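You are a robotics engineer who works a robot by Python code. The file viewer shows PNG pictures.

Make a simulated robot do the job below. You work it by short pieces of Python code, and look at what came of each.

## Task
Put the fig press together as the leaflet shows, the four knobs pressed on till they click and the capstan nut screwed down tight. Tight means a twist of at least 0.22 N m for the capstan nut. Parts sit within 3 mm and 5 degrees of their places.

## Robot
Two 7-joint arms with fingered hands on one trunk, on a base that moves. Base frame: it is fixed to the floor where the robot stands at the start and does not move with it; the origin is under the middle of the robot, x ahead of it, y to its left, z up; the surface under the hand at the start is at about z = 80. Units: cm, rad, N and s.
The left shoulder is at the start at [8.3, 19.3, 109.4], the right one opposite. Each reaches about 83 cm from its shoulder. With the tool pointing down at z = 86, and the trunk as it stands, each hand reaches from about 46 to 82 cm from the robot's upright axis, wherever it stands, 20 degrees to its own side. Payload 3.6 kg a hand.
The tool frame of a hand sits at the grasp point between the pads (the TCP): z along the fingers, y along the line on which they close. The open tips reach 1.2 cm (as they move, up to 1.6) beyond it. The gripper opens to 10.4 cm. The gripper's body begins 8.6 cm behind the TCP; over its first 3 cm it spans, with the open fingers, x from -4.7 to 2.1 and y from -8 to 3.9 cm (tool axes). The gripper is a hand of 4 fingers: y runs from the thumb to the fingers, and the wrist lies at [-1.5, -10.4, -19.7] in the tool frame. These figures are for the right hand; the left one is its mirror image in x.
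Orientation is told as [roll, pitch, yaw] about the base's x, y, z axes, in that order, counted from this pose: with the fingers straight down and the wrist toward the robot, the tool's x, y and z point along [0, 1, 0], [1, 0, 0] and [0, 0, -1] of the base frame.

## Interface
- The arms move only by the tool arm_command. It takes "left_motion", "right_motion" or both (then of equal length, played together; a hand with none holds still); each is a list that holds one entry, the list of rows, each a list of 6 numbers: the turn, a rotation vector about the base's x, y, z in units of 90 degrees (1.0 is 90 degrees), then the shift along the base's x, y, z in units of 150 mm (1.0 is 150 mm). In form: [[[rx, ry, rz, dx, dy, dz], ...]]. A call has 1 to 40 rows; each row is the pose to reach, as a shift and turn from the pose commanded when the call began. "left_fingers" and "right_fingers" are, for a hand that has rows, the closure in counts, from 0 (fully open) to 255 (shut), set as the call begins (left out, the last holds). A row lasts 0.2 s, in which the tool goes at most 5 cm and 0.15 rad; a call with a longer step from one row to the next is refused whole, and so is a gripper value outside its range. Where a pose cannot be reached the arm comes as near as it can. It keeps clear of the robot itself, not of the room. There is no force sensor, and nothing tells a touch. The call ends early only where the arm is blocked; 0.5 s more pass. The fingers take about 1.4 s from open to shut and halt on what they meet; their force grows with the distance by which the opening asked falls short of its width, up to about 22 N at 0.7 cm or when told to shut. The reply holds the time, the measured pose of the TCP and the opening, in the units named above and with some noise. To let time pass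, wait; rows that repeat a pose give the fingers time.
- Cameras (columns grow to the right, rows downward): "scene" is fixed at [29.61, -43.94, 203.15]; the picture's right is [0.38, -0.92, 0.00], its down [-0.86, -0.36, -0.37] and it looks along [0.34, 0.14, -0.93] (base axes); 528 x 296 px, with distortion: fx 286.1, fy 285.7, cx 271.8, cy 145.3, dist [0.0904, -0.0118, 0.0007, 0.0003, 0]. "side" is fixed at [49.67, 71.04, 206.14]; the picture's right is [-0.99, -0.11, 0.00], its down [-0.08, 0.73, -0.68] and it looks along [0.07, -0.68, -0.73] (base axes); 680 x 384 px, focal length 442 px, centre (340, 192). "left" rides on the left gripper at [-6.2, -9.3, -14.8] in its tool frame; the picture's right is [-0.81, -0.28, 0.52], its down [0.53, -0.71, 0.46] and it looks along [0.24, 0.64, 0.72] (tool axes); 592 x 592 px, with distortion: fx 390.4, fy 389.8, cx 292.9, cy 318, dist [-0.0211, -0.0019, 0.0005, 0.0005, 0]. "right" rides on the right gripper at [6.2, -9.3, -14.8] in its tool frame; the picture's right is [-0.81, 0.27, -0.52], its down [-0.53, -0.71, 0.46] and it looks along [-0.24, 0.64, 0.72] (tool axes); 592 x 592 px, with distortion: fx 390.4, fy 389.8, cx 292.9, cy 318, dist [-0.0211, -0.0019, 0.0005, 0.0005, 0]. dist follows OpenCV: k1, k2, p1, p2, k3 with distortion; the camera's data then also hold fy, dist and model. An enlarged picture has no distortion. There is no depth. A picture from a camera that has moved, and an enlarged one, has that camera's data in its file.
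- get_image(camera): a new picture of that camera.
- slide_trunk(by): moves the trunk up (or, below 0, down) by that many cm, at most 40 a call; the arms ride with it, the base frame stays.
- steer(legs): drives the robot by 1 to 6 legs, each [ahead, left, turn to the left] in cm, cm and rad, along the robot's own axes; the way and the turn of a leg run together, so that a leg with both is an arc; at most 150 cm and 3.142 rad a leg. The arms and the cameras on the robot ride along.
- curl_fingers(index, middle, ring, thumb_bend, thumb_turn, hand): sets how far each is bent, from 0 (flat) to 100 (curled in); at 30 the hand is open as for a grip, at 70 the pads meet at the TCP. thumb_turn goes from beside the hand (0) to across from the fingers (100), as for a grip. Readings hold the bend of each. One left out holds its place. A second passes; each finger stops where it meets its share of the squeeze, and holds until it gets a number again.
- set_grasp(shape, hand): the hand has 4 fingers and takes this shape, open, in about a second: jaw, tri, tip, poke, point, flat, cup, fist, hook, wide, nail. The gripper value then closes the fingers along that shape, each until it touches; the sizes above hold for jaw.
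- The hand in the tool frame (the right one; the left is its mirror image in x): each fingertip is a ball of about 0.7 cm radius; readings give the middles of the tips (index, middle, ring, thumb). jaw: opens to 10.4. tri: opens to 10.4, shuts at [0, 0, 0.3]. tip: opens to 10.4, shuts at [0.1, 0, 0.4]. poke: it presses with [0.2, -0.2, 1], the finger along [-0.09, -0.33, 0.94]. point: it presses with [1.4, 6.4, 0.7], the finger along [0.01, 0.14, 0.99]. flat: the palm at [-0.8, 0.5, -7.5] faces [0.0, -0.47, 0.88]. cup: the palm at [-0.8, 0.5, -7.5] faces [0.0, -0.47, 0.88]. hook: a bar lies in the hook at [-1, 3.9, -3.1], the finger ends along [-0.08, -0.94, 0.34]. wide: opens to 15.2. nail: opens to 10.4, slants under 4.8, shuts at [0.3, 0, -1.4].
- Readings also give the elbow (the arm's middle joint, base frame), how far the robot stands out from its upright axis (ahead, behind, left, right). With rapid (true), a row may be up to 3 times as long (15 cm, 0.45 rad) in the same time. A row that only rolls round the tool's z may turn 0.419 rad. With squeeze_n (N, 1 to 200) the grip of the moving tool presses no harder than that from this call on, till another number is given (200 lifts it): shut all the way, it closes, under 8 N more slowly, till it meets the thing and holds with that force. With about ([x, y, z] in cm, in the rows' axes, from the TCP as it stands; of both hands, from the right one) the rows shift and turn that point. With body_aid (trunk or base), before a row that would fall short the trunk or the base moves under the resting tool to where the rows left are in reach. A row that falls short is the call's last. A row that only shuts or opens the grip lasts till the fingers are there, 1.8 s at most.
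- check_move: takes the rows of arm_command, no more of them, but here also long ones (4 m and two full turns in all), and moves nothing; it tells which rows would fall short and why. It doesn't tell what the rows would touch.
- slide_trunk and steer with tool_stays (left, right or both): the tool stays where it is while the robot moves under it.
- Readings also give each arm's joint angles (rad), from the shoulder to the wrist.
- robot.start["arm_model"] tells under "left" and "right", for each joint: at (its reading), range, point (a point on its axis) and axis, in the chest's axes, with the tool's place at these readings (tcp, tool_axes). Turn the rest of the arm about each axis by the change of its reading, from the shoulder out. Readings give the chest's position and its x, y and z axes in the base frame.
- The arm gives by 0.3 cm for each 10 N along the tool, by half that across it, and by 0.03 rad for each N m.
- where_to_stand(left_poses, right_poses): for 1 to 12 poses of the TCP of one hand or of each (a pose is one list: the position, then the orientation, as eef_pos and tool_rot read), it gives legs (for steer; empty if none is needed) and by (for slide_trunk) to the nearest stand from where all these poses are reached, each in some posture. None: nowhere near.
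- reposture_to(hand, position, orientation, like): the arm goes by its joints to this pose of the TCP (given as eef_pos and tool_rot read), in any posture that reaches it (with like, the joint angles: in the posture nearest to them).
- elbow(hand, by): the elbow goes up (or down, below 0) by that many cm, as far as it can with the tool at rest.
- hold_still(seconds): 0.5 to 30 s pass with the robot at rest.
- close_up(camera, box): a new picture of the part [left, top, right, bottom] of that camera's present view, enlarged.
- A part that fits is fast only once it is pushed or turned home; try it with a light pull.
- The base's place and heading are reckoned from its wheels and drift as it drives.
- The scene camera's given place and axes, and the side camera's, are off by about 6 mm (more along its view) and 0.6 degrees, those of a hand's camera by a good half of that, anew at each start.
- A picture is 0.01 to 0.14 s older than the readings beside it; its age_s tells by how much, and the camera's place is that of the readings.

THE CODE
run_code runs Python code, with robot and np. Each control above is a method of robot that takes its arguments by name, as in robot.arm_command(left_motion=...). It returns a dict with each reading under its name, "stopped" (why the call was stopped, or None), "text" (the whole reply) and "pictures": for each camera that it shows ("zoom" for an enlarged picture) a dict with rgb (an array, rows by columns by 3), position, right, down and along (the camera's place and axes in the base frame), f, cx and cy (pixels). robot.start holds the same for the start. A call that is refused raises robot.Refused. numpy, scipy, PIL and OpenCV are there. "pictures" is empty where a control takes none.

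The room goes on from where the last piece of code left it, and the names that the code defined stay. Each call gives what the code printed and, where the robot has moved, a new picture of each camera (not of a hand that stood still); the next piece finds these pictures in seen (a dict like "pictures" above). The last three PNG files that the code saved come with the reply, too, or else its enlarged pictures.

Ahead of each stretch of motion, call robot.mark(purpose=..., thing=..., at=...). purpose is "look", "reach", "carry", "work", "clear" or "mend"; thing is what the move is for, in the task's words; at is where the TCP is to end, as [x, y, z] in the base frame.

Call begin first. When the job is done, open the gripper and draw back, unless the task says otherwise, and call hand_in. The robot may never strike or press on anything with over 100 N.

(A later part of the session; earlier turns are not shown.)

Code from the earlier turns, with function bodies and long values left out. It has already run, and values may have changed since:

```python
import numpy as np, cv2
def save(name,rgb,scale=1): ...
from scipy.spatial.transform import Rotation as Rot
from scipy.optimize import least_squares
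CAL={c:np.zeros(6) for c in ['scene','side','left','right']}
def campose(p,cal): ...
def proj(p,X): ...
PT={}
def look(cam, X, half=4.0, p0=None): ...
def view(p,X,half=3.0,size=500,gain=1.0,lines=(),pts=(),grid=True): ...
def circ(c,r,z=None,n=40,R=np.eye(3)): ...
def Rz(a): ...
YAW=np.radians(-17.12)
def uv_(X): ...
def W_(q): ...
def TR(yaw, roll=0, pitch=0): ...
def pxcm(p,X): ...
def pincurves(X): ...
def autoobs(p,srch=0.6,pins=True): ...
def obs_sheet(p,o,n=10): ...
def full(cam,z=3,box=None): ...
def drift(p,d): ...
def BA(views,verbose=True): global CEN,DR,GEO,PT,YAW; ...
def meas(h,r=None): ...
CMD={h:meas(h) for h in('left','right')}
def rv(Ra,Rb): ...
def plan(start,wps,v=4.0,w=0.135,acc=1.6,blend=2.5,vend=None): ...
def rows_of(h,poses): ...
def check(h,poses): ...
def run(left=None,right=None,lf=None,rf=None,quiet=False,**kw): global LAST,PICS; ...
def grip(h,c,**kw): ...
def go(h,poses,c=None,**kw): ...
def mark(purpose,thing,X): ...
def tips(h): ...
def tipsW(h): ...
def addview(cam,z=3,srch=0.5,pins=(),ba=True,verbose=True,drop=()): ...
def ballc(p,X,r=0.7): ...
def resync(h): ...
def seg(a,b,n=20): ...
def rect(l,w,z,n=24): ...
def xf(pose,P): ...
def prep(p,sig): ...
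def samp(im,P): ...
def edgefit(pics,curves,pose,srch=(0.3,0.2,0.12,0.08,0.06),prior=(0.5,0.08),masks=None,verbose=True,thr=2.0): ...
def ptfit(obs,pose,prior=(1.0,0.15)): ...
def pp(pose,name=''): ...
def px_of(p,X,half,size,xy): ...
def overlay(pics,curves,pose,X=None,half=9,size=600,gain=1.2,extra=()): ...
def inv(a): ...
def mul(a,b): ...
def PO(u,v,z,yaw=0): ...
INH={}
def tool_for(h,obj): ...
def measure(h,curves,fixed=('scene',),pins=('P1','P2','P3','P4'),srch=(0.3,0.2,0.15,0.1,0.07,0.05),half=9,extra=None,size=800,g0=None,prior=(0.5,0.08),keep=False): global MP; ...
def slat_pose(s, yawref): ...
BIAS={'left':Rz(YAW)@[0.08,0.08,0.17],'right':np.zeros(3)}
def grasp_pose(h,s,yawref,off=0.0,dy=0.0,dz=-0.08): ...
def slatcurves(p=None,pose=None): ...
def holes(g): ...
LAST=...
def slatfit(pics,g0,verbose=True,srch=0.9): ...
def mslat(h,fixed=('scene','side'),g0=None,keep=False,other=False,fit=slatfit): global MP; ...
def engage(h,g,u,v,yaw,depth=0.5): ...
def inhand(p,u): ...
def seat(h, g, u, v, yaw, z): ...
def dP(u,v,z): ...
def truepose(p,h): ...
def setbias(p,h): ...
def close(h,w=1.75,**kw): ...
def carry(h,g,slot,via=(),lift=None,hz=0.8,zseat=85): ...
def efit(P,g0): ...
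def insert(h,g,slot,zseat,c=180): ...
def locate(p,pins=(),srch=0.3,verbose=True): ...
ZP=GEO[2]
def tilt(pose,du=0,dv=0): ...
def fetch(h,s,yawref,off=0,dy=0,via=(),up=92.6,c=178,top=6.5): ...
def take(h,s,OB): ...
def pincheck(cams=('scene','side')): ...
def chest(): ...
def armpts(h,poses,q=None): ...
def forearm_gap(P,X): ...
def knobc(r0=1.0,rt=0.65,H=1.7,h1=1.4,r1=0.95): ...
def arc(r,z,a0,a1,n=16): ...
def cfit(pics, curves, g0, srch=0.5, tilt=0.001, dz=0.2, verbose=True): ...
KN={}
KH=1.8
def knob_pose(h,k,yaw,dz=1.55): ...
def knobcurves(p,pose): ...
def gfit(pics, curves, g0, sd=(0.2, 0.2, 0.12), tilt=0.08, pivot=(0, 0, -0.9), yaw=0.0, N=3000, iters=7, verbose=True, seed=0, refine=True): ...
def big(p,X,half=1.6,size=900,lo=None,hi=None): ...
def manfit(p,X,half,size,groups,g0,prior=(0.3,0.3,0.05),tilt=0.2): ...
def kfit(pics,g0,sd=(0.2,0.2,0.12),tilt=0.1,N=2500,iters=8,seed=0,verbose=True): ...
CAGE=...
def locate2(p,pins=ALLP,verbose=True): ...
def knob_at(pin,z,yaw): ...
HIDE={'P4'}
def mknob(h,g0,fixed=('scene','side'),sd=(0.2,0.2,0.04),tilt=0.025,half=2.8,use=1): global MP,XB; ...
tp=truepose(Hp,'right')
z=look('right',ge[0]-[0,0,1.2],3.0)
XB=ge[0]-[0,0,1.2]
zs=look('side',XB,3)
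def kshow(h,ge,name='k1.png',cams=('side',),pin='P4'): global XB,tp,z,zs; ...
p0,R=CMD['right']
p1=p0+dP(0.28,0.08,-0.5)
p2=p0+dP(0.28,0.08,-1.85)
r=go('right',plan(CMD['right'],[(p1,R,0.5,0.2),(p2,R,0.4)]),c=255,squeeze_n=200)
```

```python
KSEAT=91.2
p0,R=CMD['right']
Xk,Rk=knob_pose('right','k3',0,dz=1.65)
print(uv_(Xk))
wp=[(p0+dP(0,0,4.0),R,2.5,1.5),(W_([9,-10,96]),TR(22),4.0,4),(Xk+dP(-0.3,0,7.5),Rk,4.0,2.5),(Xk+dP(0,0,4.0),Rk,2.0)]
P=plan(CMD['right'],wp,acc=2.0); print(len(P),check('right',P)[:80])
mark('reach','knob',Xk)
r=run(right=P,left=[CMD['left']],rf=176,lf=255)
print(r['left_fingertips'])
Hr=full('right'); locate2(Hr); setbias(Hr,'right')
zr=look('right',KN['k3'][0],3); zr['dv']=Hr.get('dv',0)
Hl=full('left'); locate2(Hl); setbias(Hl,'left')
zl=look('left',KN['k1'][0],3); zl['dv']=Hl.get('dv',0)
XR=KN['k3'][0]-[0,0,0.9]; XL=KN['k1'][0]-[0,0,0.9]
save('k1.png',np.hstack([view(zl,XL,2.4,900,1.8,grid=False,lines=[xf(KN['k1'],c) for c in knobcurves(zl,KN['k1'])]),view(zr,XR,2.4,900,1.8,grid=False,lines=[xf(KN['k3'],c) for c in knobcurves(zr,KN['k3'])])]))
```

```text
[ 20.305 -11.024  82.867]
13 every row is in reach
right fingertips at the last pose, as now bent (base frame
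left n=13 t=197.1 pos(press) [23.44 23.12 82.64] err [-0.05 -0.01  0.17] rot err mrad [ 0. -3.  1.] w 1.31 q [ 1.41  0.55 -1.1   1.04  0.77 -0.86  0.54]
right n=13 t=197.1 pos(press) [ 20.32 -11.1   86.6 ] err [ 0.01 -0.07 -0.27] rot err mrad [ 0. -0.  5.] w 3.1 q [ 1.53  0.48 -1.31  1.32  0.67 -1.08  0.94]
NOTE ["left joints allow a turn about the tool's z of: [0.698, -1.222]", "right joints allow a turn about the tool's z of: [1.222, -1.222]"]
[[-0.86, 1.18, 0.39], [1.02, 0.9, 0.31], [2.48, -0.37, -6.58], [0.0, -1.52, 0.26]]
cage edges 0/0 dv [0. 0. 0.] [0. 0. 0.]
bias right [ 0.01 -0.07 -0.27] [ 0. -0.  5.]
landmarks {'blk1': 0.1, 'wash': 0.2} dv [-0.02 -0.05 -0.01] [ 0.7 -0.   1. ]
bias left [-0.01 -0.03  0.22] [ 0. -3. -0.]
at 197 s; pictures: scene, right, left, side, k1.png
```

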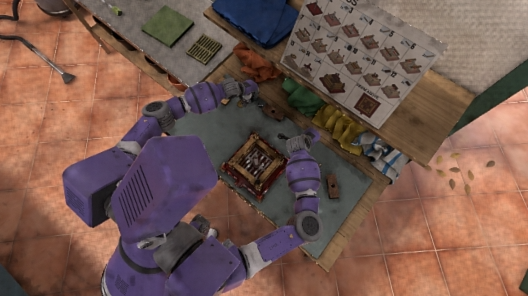

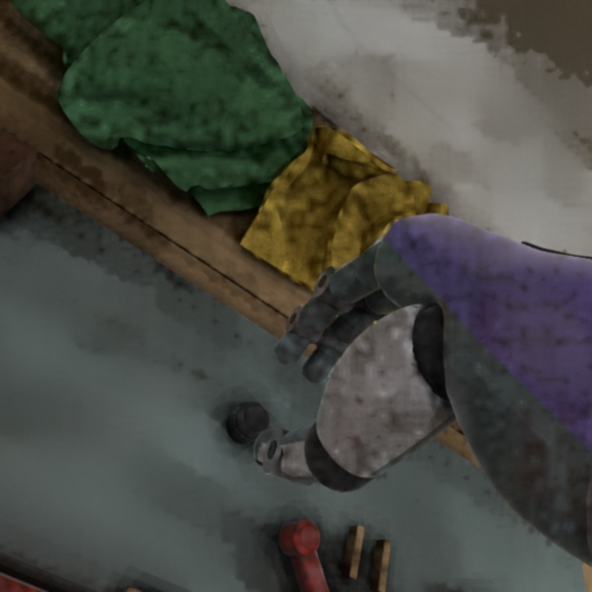

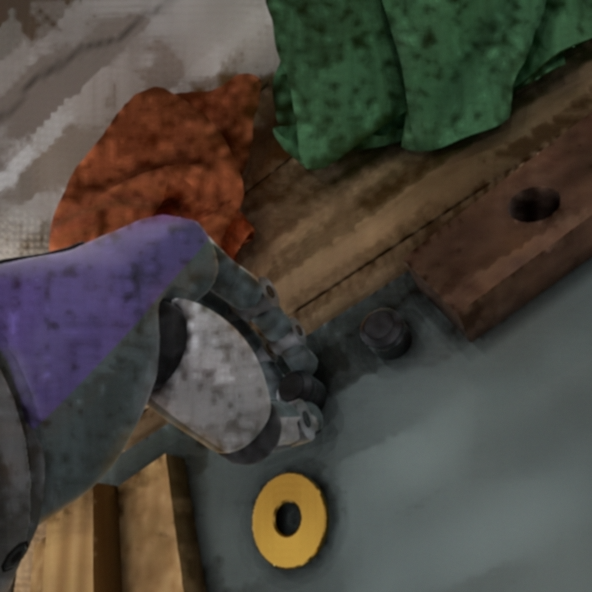

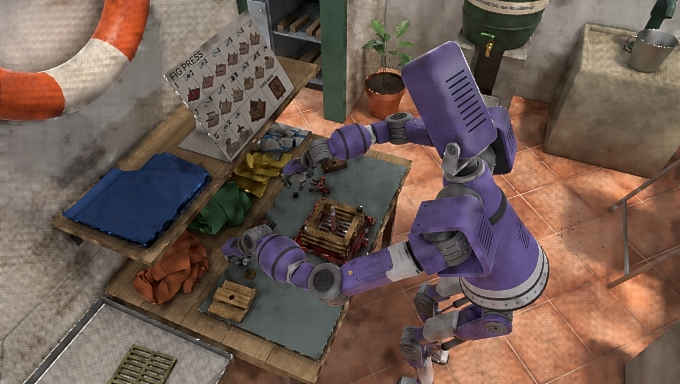

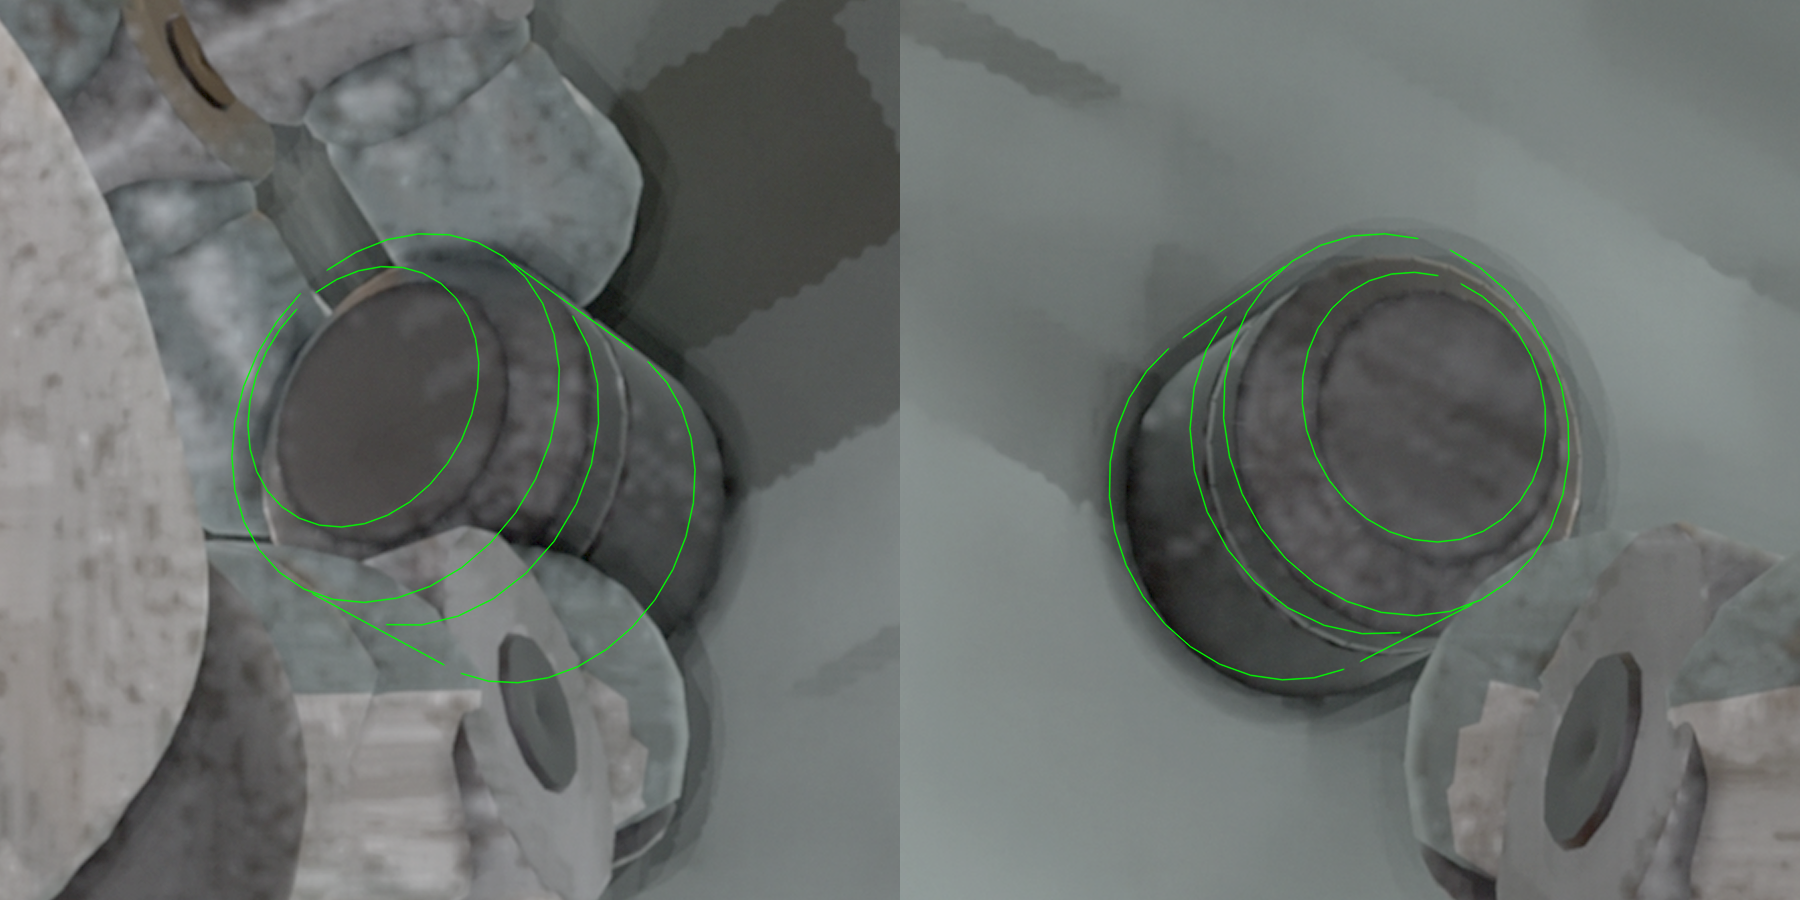

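```python
grl=[((0.7,0.0),[(420,279),(480,300),(508,385),(490,465),(440,522),(370,540),(305,515),(277,440),(300,360),(350,303)]),((1.0,-KH),[(680,385),(712,430),(724,500),(712,570),(670,635)])]
gl,res=manfit(zl,XL,2.4,900,grl,KN['k1'],prior=(0.3,0.3,0.01),tilt=0.03); pp(gl); print(res.round(1))
tpl=truepose(Hl,'left'); print('in true hand',mul(inv(tpl),gl)[0].round(2))
gl=(gl[0],Rz(YAW)); INH['left']=mul(inv(tpl),gl)   # relative to the true hand
grr=[((0.7,0.0),[(1430-900,290),(1500-900,312),(1550-900,390),(1556-900,470),(1510-900,542),(1440-900,558),(1365-900,520),(1320-900,420),(1345-900,335)]),((1.0,-KH),[(1150-900,410),(1127-900,500),(1150-900,600),(1230-900,677),(1320-900,695)])]
gr,res=manfit(zr,XR,2.4,900,grr,KN['k3'],prior=(0.3,0.3,0.01),tilt=0.01); pp(gr); KN['k3']=(gr[0],KN['k3'][1])
Xk,Rk=knob_pose('right','k3',0,dz=1.62)
Pr=plan(CMD['right'],[(Xk,Rk,1.5)])
T=tool_for('left',knob_at('P1',92.85,0)); T=(T[0]-BIAS['left'],T[1])
p0,R=CMD['left']
Pl=plan(CMD['left'],[(p0+dP(-0.5,0,7),R,3,3),(T[0]+dP(5,5,2.5),T[1],4,3),(T[0]+dP(0,0,1.2),T[1],3,1.0),(T[0],T[1],1)],acc=2.0)
print(len(Pl),len(Pr),check('left',Pl)[:60])
mark('carry','knob',T[0])
r=run(left=Pl,right=Pr)
HIDE.add('P1')
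ge=mul((CMD['left'][0]+BIAS['left'],CMD['left'][1]),INH['left'])
kshow('left',ge,cams=('side','scene'),pin='P1'); ge2=mul(tp,INH['left']); pp(ge); pp(ge2)
```

```text
pos [23.414 23.041 82.977] yaw 16.82 up-axis lean deg (u,v) [ 0.39 -0.93]
[ 0.3  0.7 -1.6  0.3  1.1 -0.7 -0.1 -0.1 -0.6 -0.  -0.5 -0.  -0.2  0.5 -0.4 -0.7 -0.2 -0.1  0.6  0.1]
in true hand [-0.06 -0.07 -0.29]
 pos [ 20.269 -11.097  83.007] yaw 16.82 up-axis lean deg (u,v) [-0.02  0.07]
11 3 every row is in reach
left fingertips at the last pose, as n
left n=11 t=199.6 pos(press) [ 7.18  7.39 92.49] err [0.13 0.31 0.15] rot err mrad [-0.  0.  1.] w 1.05 q [ 1.4   0.6  -1.17  1.98  0.53 -1.55  1.18]
right n=11 t=199.6 pos(press) [ 20.31 -10.97  82.86] err [ 0.05  0.06 -0.16] rot err mrad [ 2. -2.  5.] w 3.1 q [ 1.47  0.45 -1.32  1.24  0.62 -1.    0.94]
NOTE ["left joints allow a turn about the tool's z of: [3.84, -1.92]", "right joints allow a turn about the tool's z of: [1.222, -1.222]"]
hand offset [0.09 0.32 0.16] true tcp [ 7.15  7.4  92.5 ]
 pos [ 6.982  6.986 92.85 ] yaw 0.00 up-axis lean deg (u,v) [-0.  0.]
 pos [ 7.082  7.339 92.795] yaw -0.03 up-axis lean deg (u,v) [0.2  0.24]
at 200 s; pictures: scene, right, left, side, k1.png
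```

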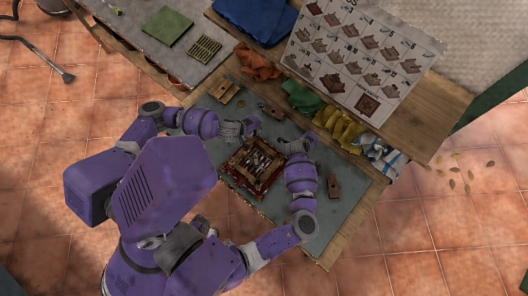

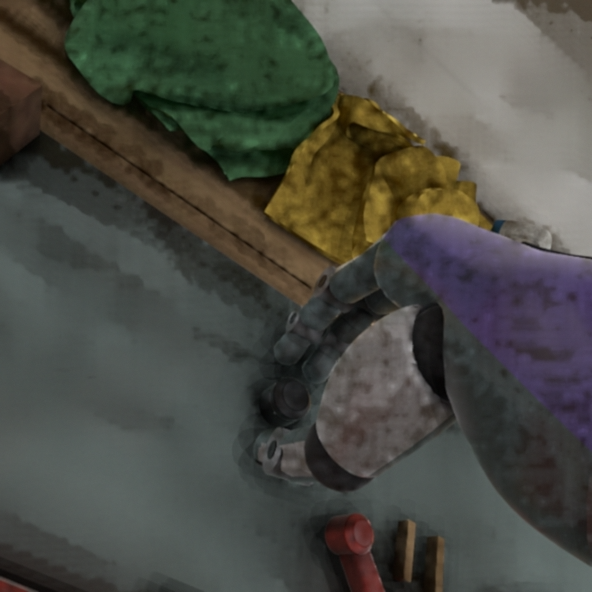

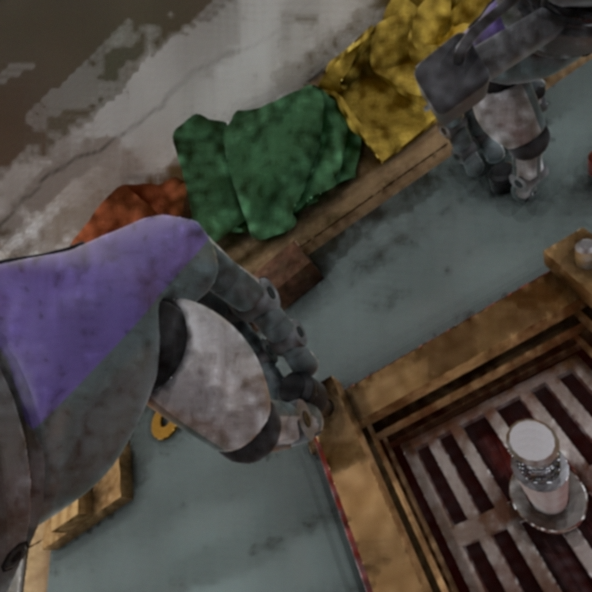

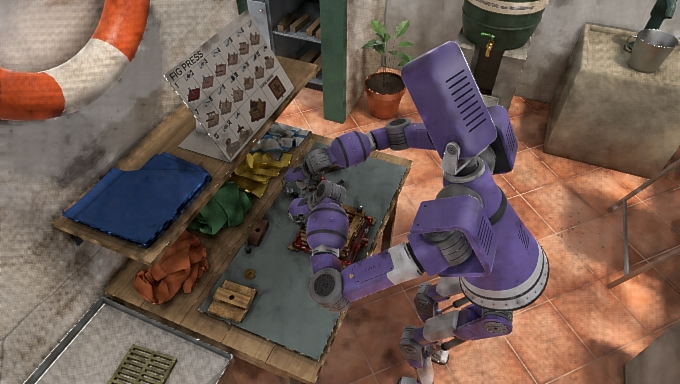

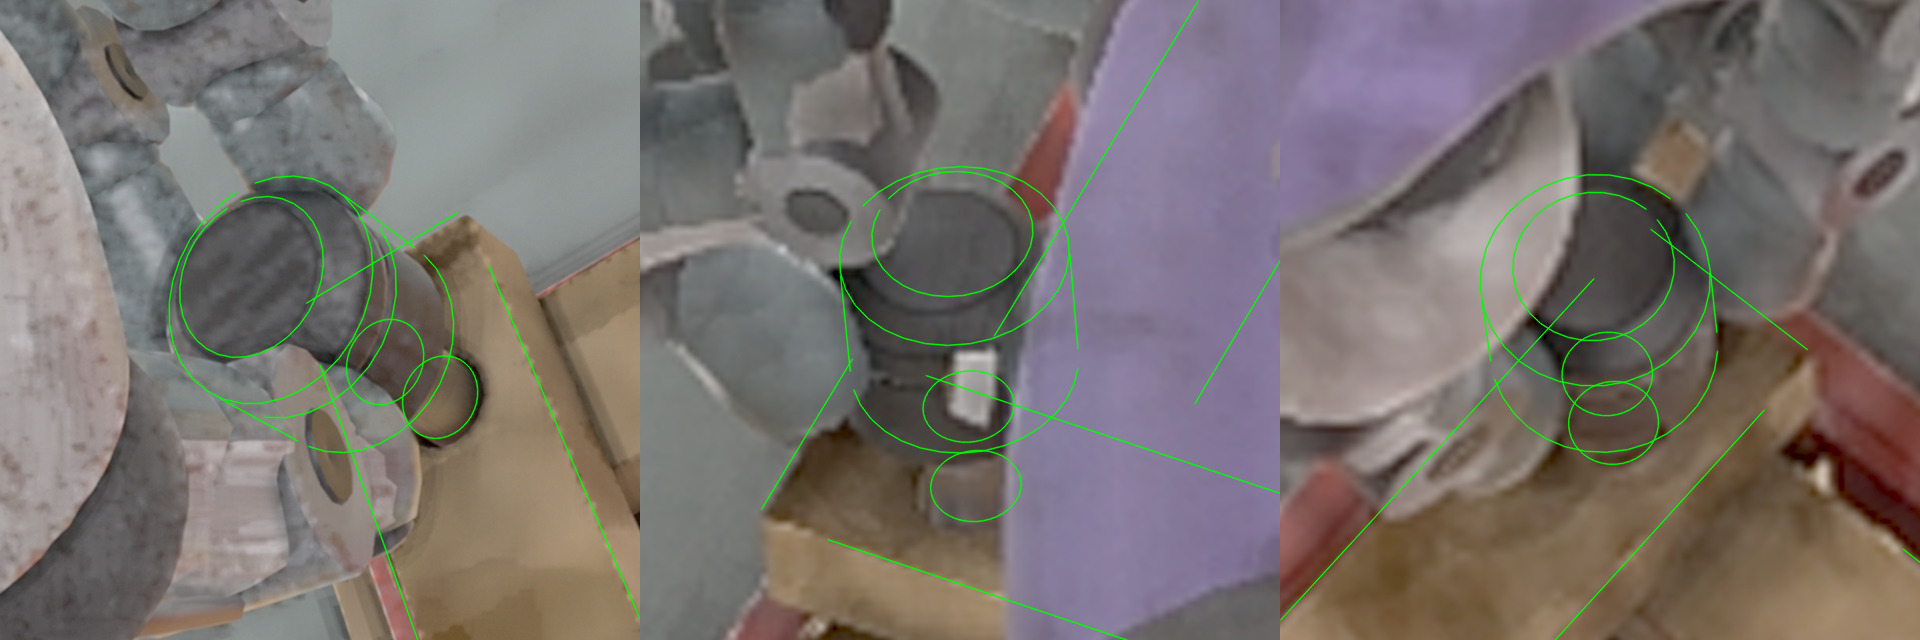

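```python
def manfit2(items,g0,prior=(0.3,0.3,0.2),tilt=0.03,piv=(0,0,-0.9)):
    piv=xf(g0,piv); mk=lambda x:(piv+x[:3]+Rot.from_rotvec([x[3],x[4],0]).as_matrix()@(g0[0]-piv),Rot.from_rotvec([x[3],x[4],0]).as_matrix()@g0[1])
    def f(x):
        r=[]
        for p,X,half,size,groups,sg in items:
            k=pxcm(p,X)
            for (rad,z_),pts in groups:
                U=proj(p,xf(mk(x),circ([0,0,z_],rad,n=720))); q=np.array([px_of(p,X,half,size,a) for a in pts])
                r+= [-cv2.pointPolygonTest(U.astype(np.float32),(float(a[0]),float(a[1])),True)/k/sg for a in q]
        return np.r_[r,x[:3]/prior,x[3:]/tilt]
    s=least_squares(f,np.zeros(5),x_scale=[1,1,1,0.5,0.5],jac=lambda x:np.stack([(f(x+2e-3*np.eye(5)[j])-f(x-2e-3*np.eye(5)[j]))/4e-3 for j in range(5)],1)); return mk(s.x),f(s.x)
save('k1.png',view(z,XB,2.4,1000,1.8,grid=False))
save('k2.png',np.hstack([view(p,XB,2.4,800,1.8,grid=False) for p in zs]))
```

```text
at 200 s; pictures: k1.png, k2.png
```

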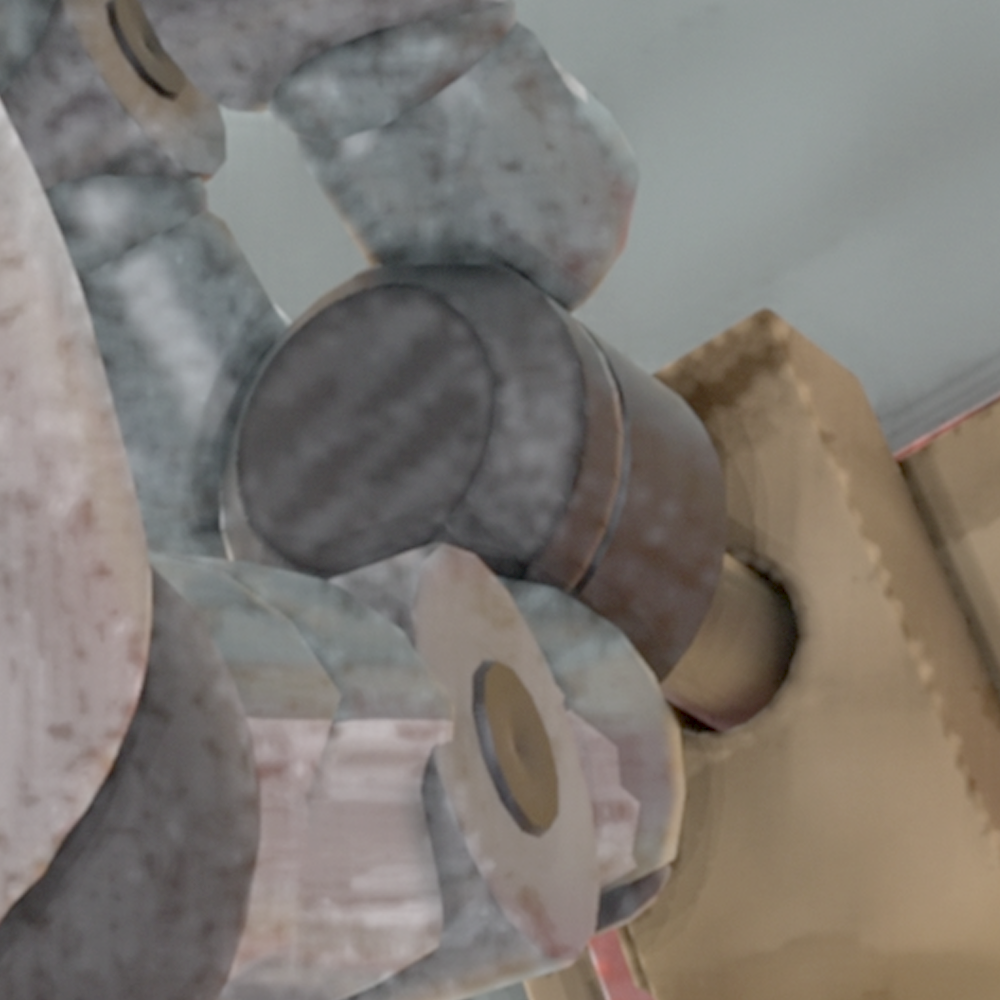

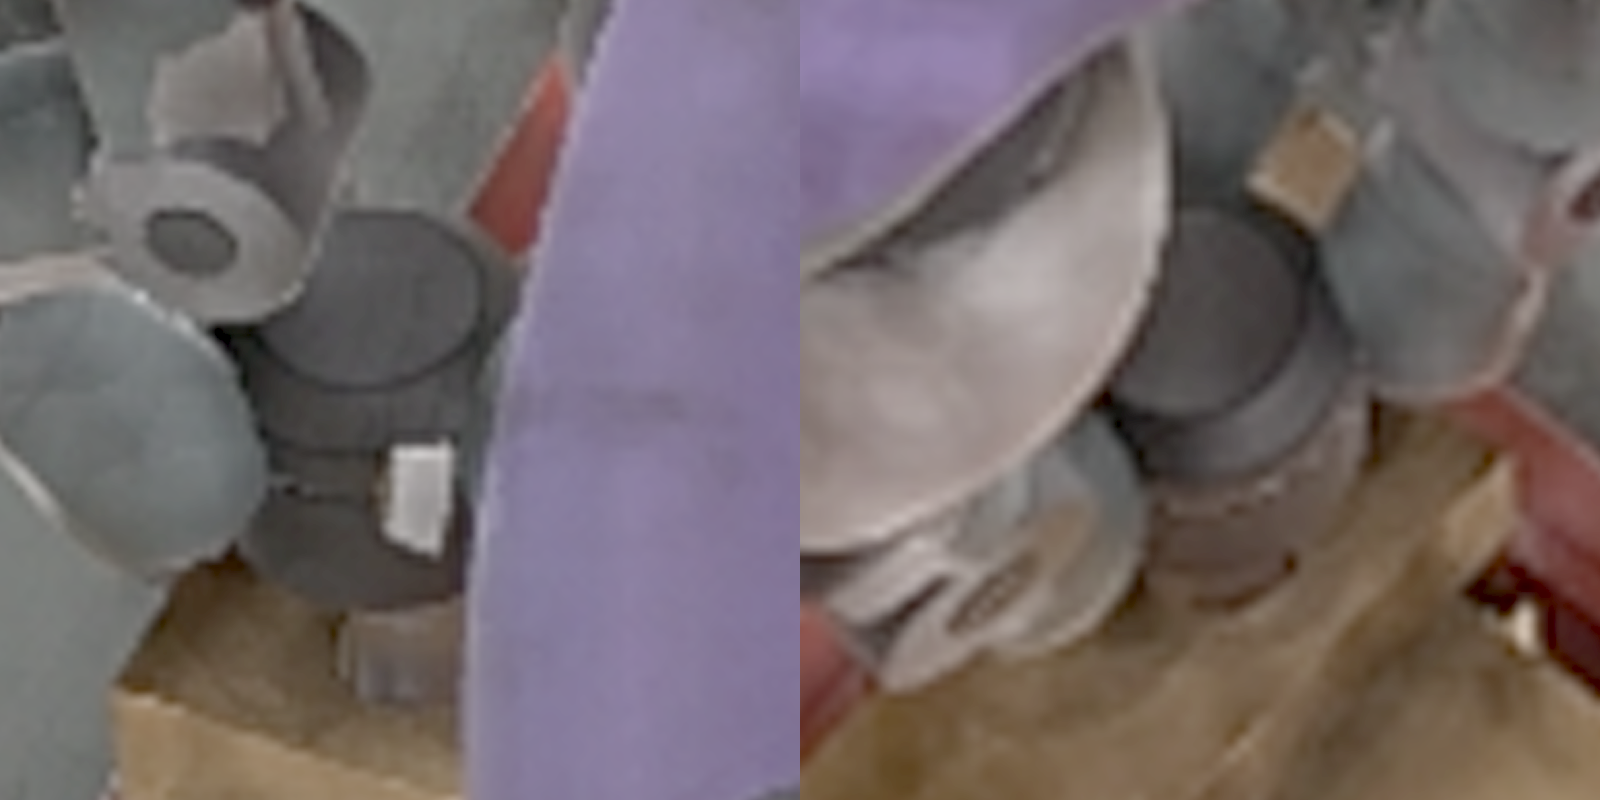

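```python
it=[(z,XB,2.4,1000,[((0.7,0.0),[(400,285),(465,315),(494,400),(472,485),(420,545),(330,576),(265,545),(237,465),(262,370),(325,305)]),((1.0,-KH),[(690,408),(718,455),(726,540),(705,620),(665,680)]),((1.0,-0.3),[(580,370),(583,450),(545,545),(440,266),(222,520)])],0.015),
    (zs[0],XB,2.4,800,[((0.7,0.0),[(390,212),(460,240),(482,295),(440,362),(360,387),(290,365)]),((1.0,-KH),[(250,570),(300,600),(370,611),(440,603)])],0.06),
    (zs[1],XB,2.4,800,[((0.7,0.0),[(400,207),(475,235),(507,310),(470,385),(390,417),(325,395)]),((1.0,-KH),[(565,450),(520,535),(440,575)])],0.06)]
for sub in (it[:1],it[:2],[it[0],it[2]],it):
    gm,res=manfit2(sub,ge2,prior=(0.3,0.3,0.15),tilt=0.05); pp(gm); print('  bottom',uv_(xf(gm,[0,0,-KH])).round(2),np.abs(res).max().round(1))
pc=[circ(np.r_[PT['P1'][:2],89.32],0.4),circ(np.r_[PT['P1'][:2],ZP],0.4)]
save('k1.png',np.hstack([view(p,XB,2.4,640,1.8,grid=False,lines=[xf(gm,c) for c in knobcurves(p,gm)]+pc+CAGE) for p in [z]+zs]))
```

```text
pos [ 7.123  7.153 92.583] yaw -0.02 up-axis lean deg (u,v) [ 0.79 -0.4 ]
  bottom [ 7.1   7.17 90.78] 4.3
 pos [ 7.055  7.108 92.698] yaw -0.02 up-axis lean deg (u,v) [ 0.81 -0.61]
  bottom [ 7.03  7.13 90.9 ] 4.8
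 pos [ 7.117  7.149 92.593] yaw -0.02 up-axis lean deg (u,v) [ 0.78 -0.38]
  bottom [ 7.09  7.16 90.79] 4.4
 pos [ 7.058  7.11  92.694] yaw -0.02 up-axis lean deg (u,v) [ 0.8  -0.56]
  bottom [ 7.03  7.13 90.89] 4.8
at 200 s; pictures: k1.png
```

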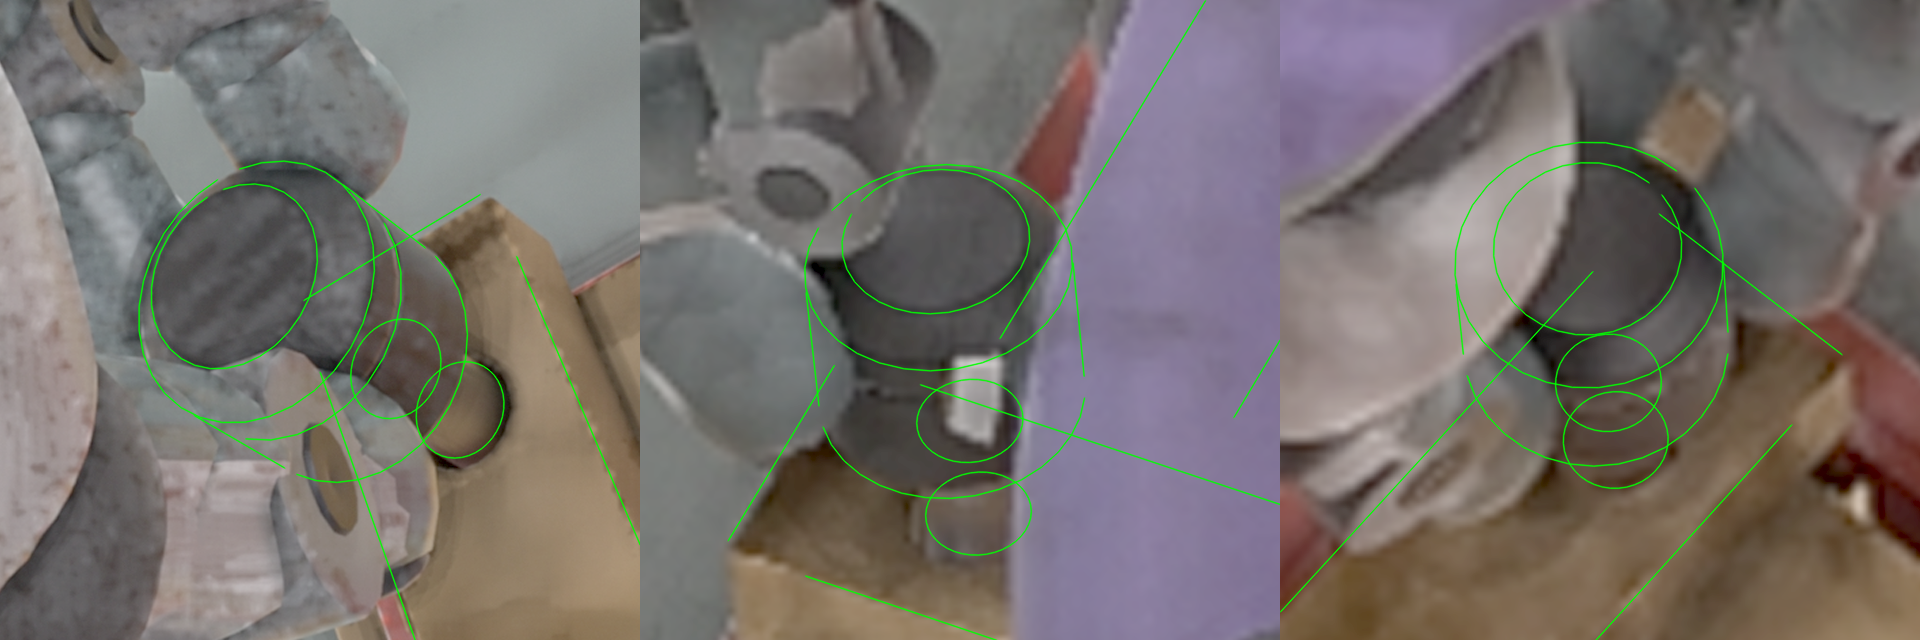

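```python
m0=meas('left')[0]; b0=uv_(xf(gm,[0,0,-KH])); pin=uv_(PT['P1'])
p0,R=CMD['left']
p1=p0+dP(-0.05,-0.08,-0.25)
mark('carry','knob',p1+dP(0,0,-0.6))
r=run(left=plan(CMD['left'],[(p1,R,0.2)]),right=[CMD['right']],rf=255)
b1=b0+(meas('left')[0]-m0)@Rz(YAW); print('bottom now by readings',b1.round(2))
gm1=(gm[0]+CMD['left'][0]-p0,gm[1])
kshow('left',gm1,cams=('side','scene'),pin='P1'); pp(gm1)
```

```text
left n=2 t=200.5 pos(press) [ 7.09  6.91 92.26] err [ 0.08 -0.08  0.17] rot err mrad [-0.  0.  1.] w 1.05 q [ 1.39  0.59 -1.18  1.98  0.52 -1.55  1.18]
right n=2 t=200.5 pos(press) [ 20.31 -10.98  82.87] err [ 0.06  0.04 -0.15] rot err mrad [ 2. -2.  5.] w 1.02 q [ 1.47  0.45 -1.32  1.24  0.62 -1.    0.94]
NOTE ["left joints allow a turn about the tool's z of: [3.84, -1.92]", "right joints allow a turn about the tool's z of: [1.222, -1.222]"]
bottom now by readings [ 6.94  6.65 90.66]
hand offset [ 0.13 -0.14  0.12] true tcp [ 7.13  6.86 92.21]
 pos [ 7.008  7.03  92.444] yaw -0.02 up-axis lean deg (u,v) [ 0.8  -0.56]
at 200 s; pictures: scene, right, side, k1.png
```

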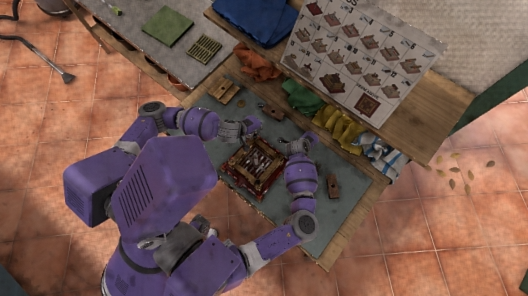

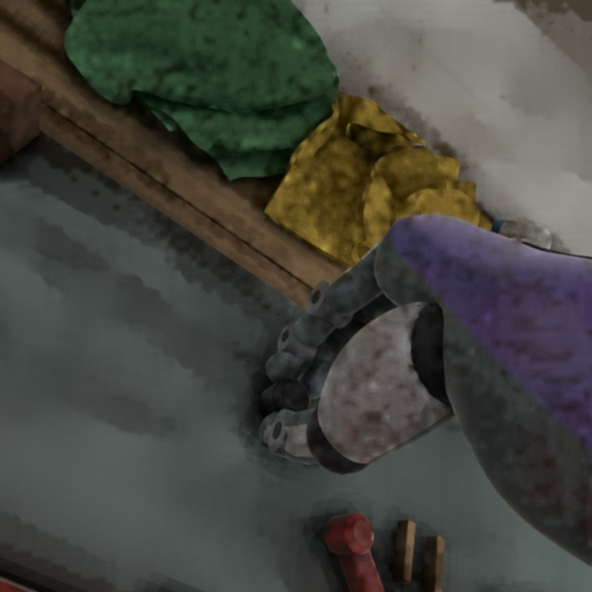

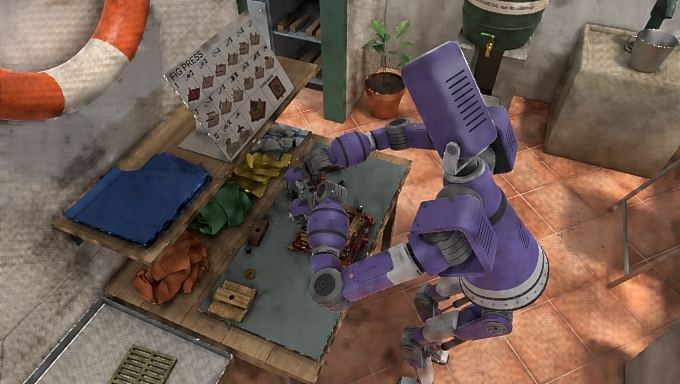

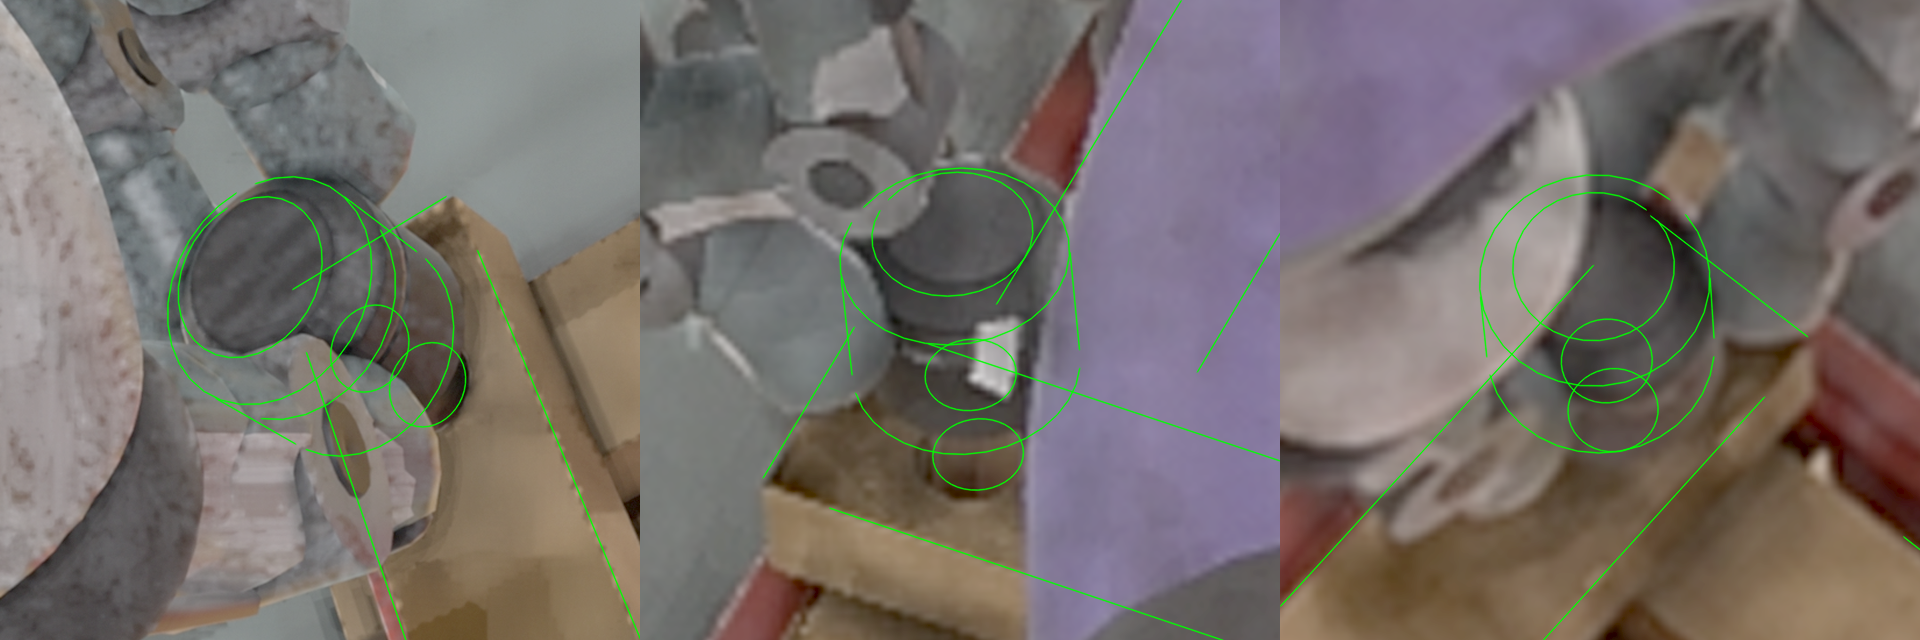

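```python
def shiftfit(g0,obs,X,half,size,prior=(1,1,0.15)):
    # obs: list of (picture, (dx,dy) px in the shown tile, sigma px); point = knob top
    def f(x):
        r=[]
        for p,d,s in obs:
            C,R=campose(p,CAL[p['cam']]); q=(np.asarray(X,float)-C)@R; sc=size/(2*p['f']*half/q[2])
            r+=list(((proj(p,g0[0]+x)-proj(p,g0[0]))*sc-np.array(d))/s)
        return np.r_[r,x/prior]
    s=least_squares(f,np.zeros(3)); return (g0[0]+s.x,g0[1]),s.fun
g2,res=shiftfit(gm1,[(z,(11,-6),1.5),(zs[0],(15,-16),4),(zs[1],(10,10),5)],XB,2.8,640); pp(g2); print(res.round(1),uv_(xf(g2,[0,0,-KH])).round(2))
r=robot.get_image(camera='left'); print([k for k in r.keys()][:40]); print(list(LAST['pictures'].keys()))
```

```text
pos [ 6.947  6.881 92.529] yaw -0.02 up-axis lean deg (u,v) [ 0.8  -0.56]
[ 0.1 -0.  -0.4 -0.1 -0.4  0.2 -0.1 -0.1  0.6] [ 6.92  6.9  90.73]
['stopped', 'text', 'taken', 'pictures']
[]
at 200 s; pictures: none, as the robot has not moved
```

```python
MOUNT={}
for h in('left','right'):
    p=dict(robot.start['pictures'][h]); p['cam']=h
    MOUNT[h]=mul(inv(meas(h,robot.start)),campose(p,np.zeros(6))); print(MOUNT[h][0].round(2))
def nowpose(h):
    p=robot.get_image(camera=h)['pictures'][h]; p['cam']=h
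    return mul(campose(p,np.zeros(6)),inv(MOUNT[h]))
def truepose(p,h):
    A=campose(p,CAL[h]+p.get('dv',0)); B=campose(p,CAL[h]); return mul(mul(A,inv(B)),mul(campose(p,np.zeros(6)),inv(MOUNT[h])))
def errnow(h):
    P=[nowpose(h)[0] for _ in range(4)]; e=(np.mean(P,0)-CMD[h][0])@Rz(YAW); print(h,'err now',e.round(2),'sd',np.std(P,0).round(2)); return e
errnow('left'); errnow('right')
p0,R=CMD['left']
p1=p0+dP(0.05,0.09,-0.15); p2=p0+dP(0.05,0.09,-0.8)
mark('carry','knob',p2)
r=go('left',plan(CMD['left'],[(p1,R,0.25,0.05),(p2,R,0.25)]))
g3=(g2[0]+p2-p0,g2[1]); pp(g3)
kshow('left',g3,cams=('side','scene'),pin='P1'); errnow('left')
```

```text
[ -6.4   -9.45 -14.64]
[  6.3   -9.18 -14.63]
left err now [0.15 0.17 0.27] sd [0. 0. 0.]
right err now [ 0.11  0.01 -0.06] sd [0. 0. 0.]
left n=4 t=201.8 pos(press) [ 7.06  7.18 91.42] err [0.   0.09 0.13] rot err mrad [-0.  0.  1.] w 1.05 q [ 1.38  0.6  -1.18  1.98  0.51 -1.53  1.18]
NOTE ["left joints allow a turn about the tool's z of: [3.84, -1.92]"]
 pos [ 6.997  6.971 91.729] yaw -0.02 up-axis lean deg (u,v) [ 0.8  -0.56]
hand offset [0.18 0.19 0.24] true tcp [ 7.23  7.27 91.53]
left err now [0.13 0.18 0.24] sd [0. 0. 0.]
at 202 s; pictures: scene, left, side, k1.png
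```

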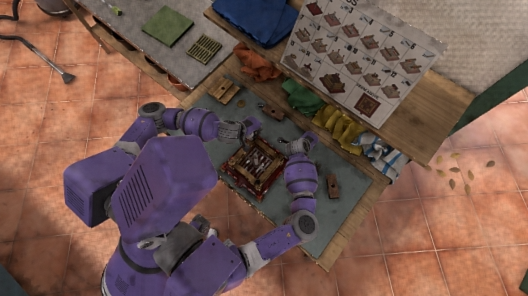

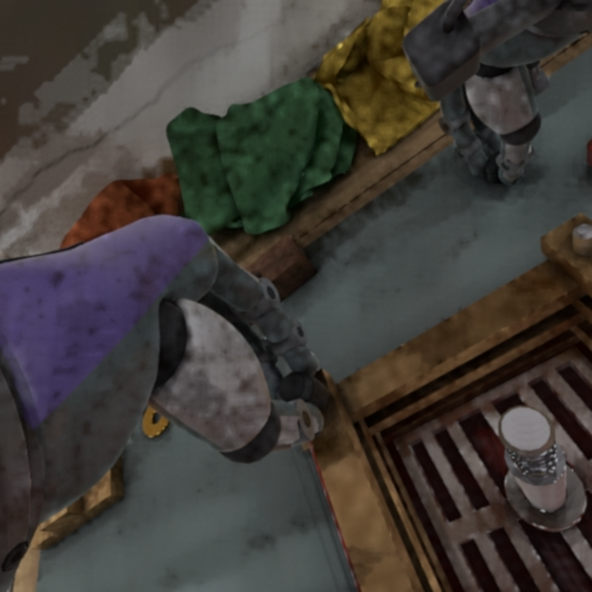

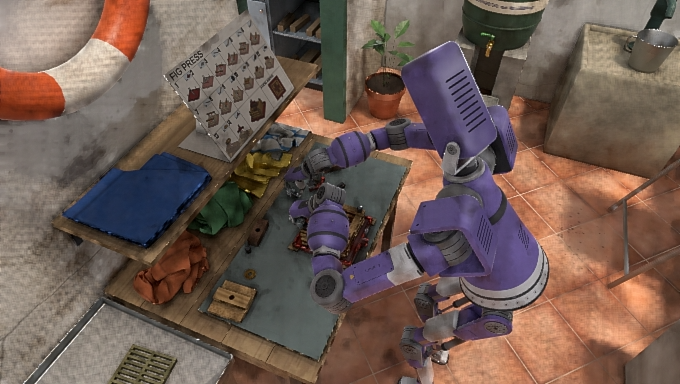

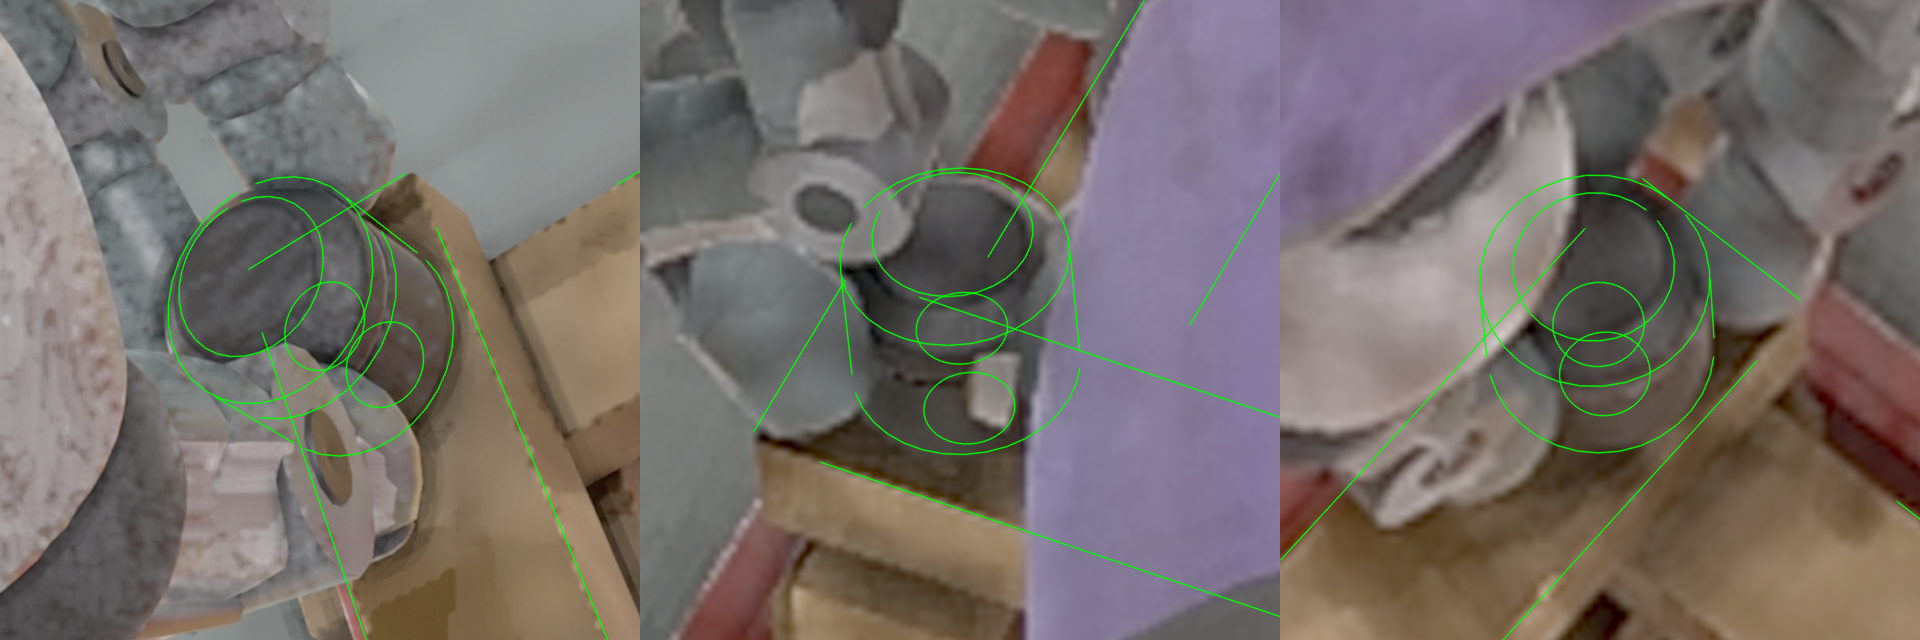

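```python
for h in MOUNT: MOUNT[h]=(np.array([-6.2 if h=='left' else 6.2,-9.3,-14.8]),MOUNT[h][1])
def nowpose(h):
    p=robot.get_image(camera=h)['pictures'][h]; p['cam']=h
    return campose(p,np.zeros(6))[0]-CMD[h][1]@MOUNT[h][0],CMD[h][1]
def truepose(p,h):
    A=campose(p,CAL[h]+p.get('dv',0)); B=campose(p,CAL[h]); return mul(mul(A,inv(B)),(campose(p,np.zeros(6))[0]-CMD[h][1]@MOUNT[h][0],CMD[h][1]))
def errnow(h):
    e=(nowpose(h)[0]-CMD[h][0])@Rz(YAW); print(h,'err now',e.round(2)); return e
errnow('left')
p0,R=CMD['left']
p2=p0+dP(-0.03,-0.03,-1.15)
mark('work','knob',p2)
r=go('left',plan(CMD['left'],[(p2,R,0.35)])); errnow('left')
kshow('left',knob_at('P1',KSEAT,0),name='k1.png',cams=('side','scene'),pin='P1')
```

```text
left err now [ 0.03 -0.01  0.11]
left n=4 t=203.1 pos(press) [ 6.97  6.99 90.66] err [-0.06 -0.06  0.52] rot err mrad [-2. -5. -1.] w 1.12 q [ 1.36  0.6  -1.19  1.97  0.49 -1.51  1.18]
NOTE ["left joints allow a turn about the tool's z of: [3.84, -1.92]"]
left err now [-0.03  0.01  0.35]
hand offset [-0.   -0.02  0.4 ] true tcp [ 7.02  7.04 90.54]
at 203 s; pictures: scene, left, side, k1.png
```

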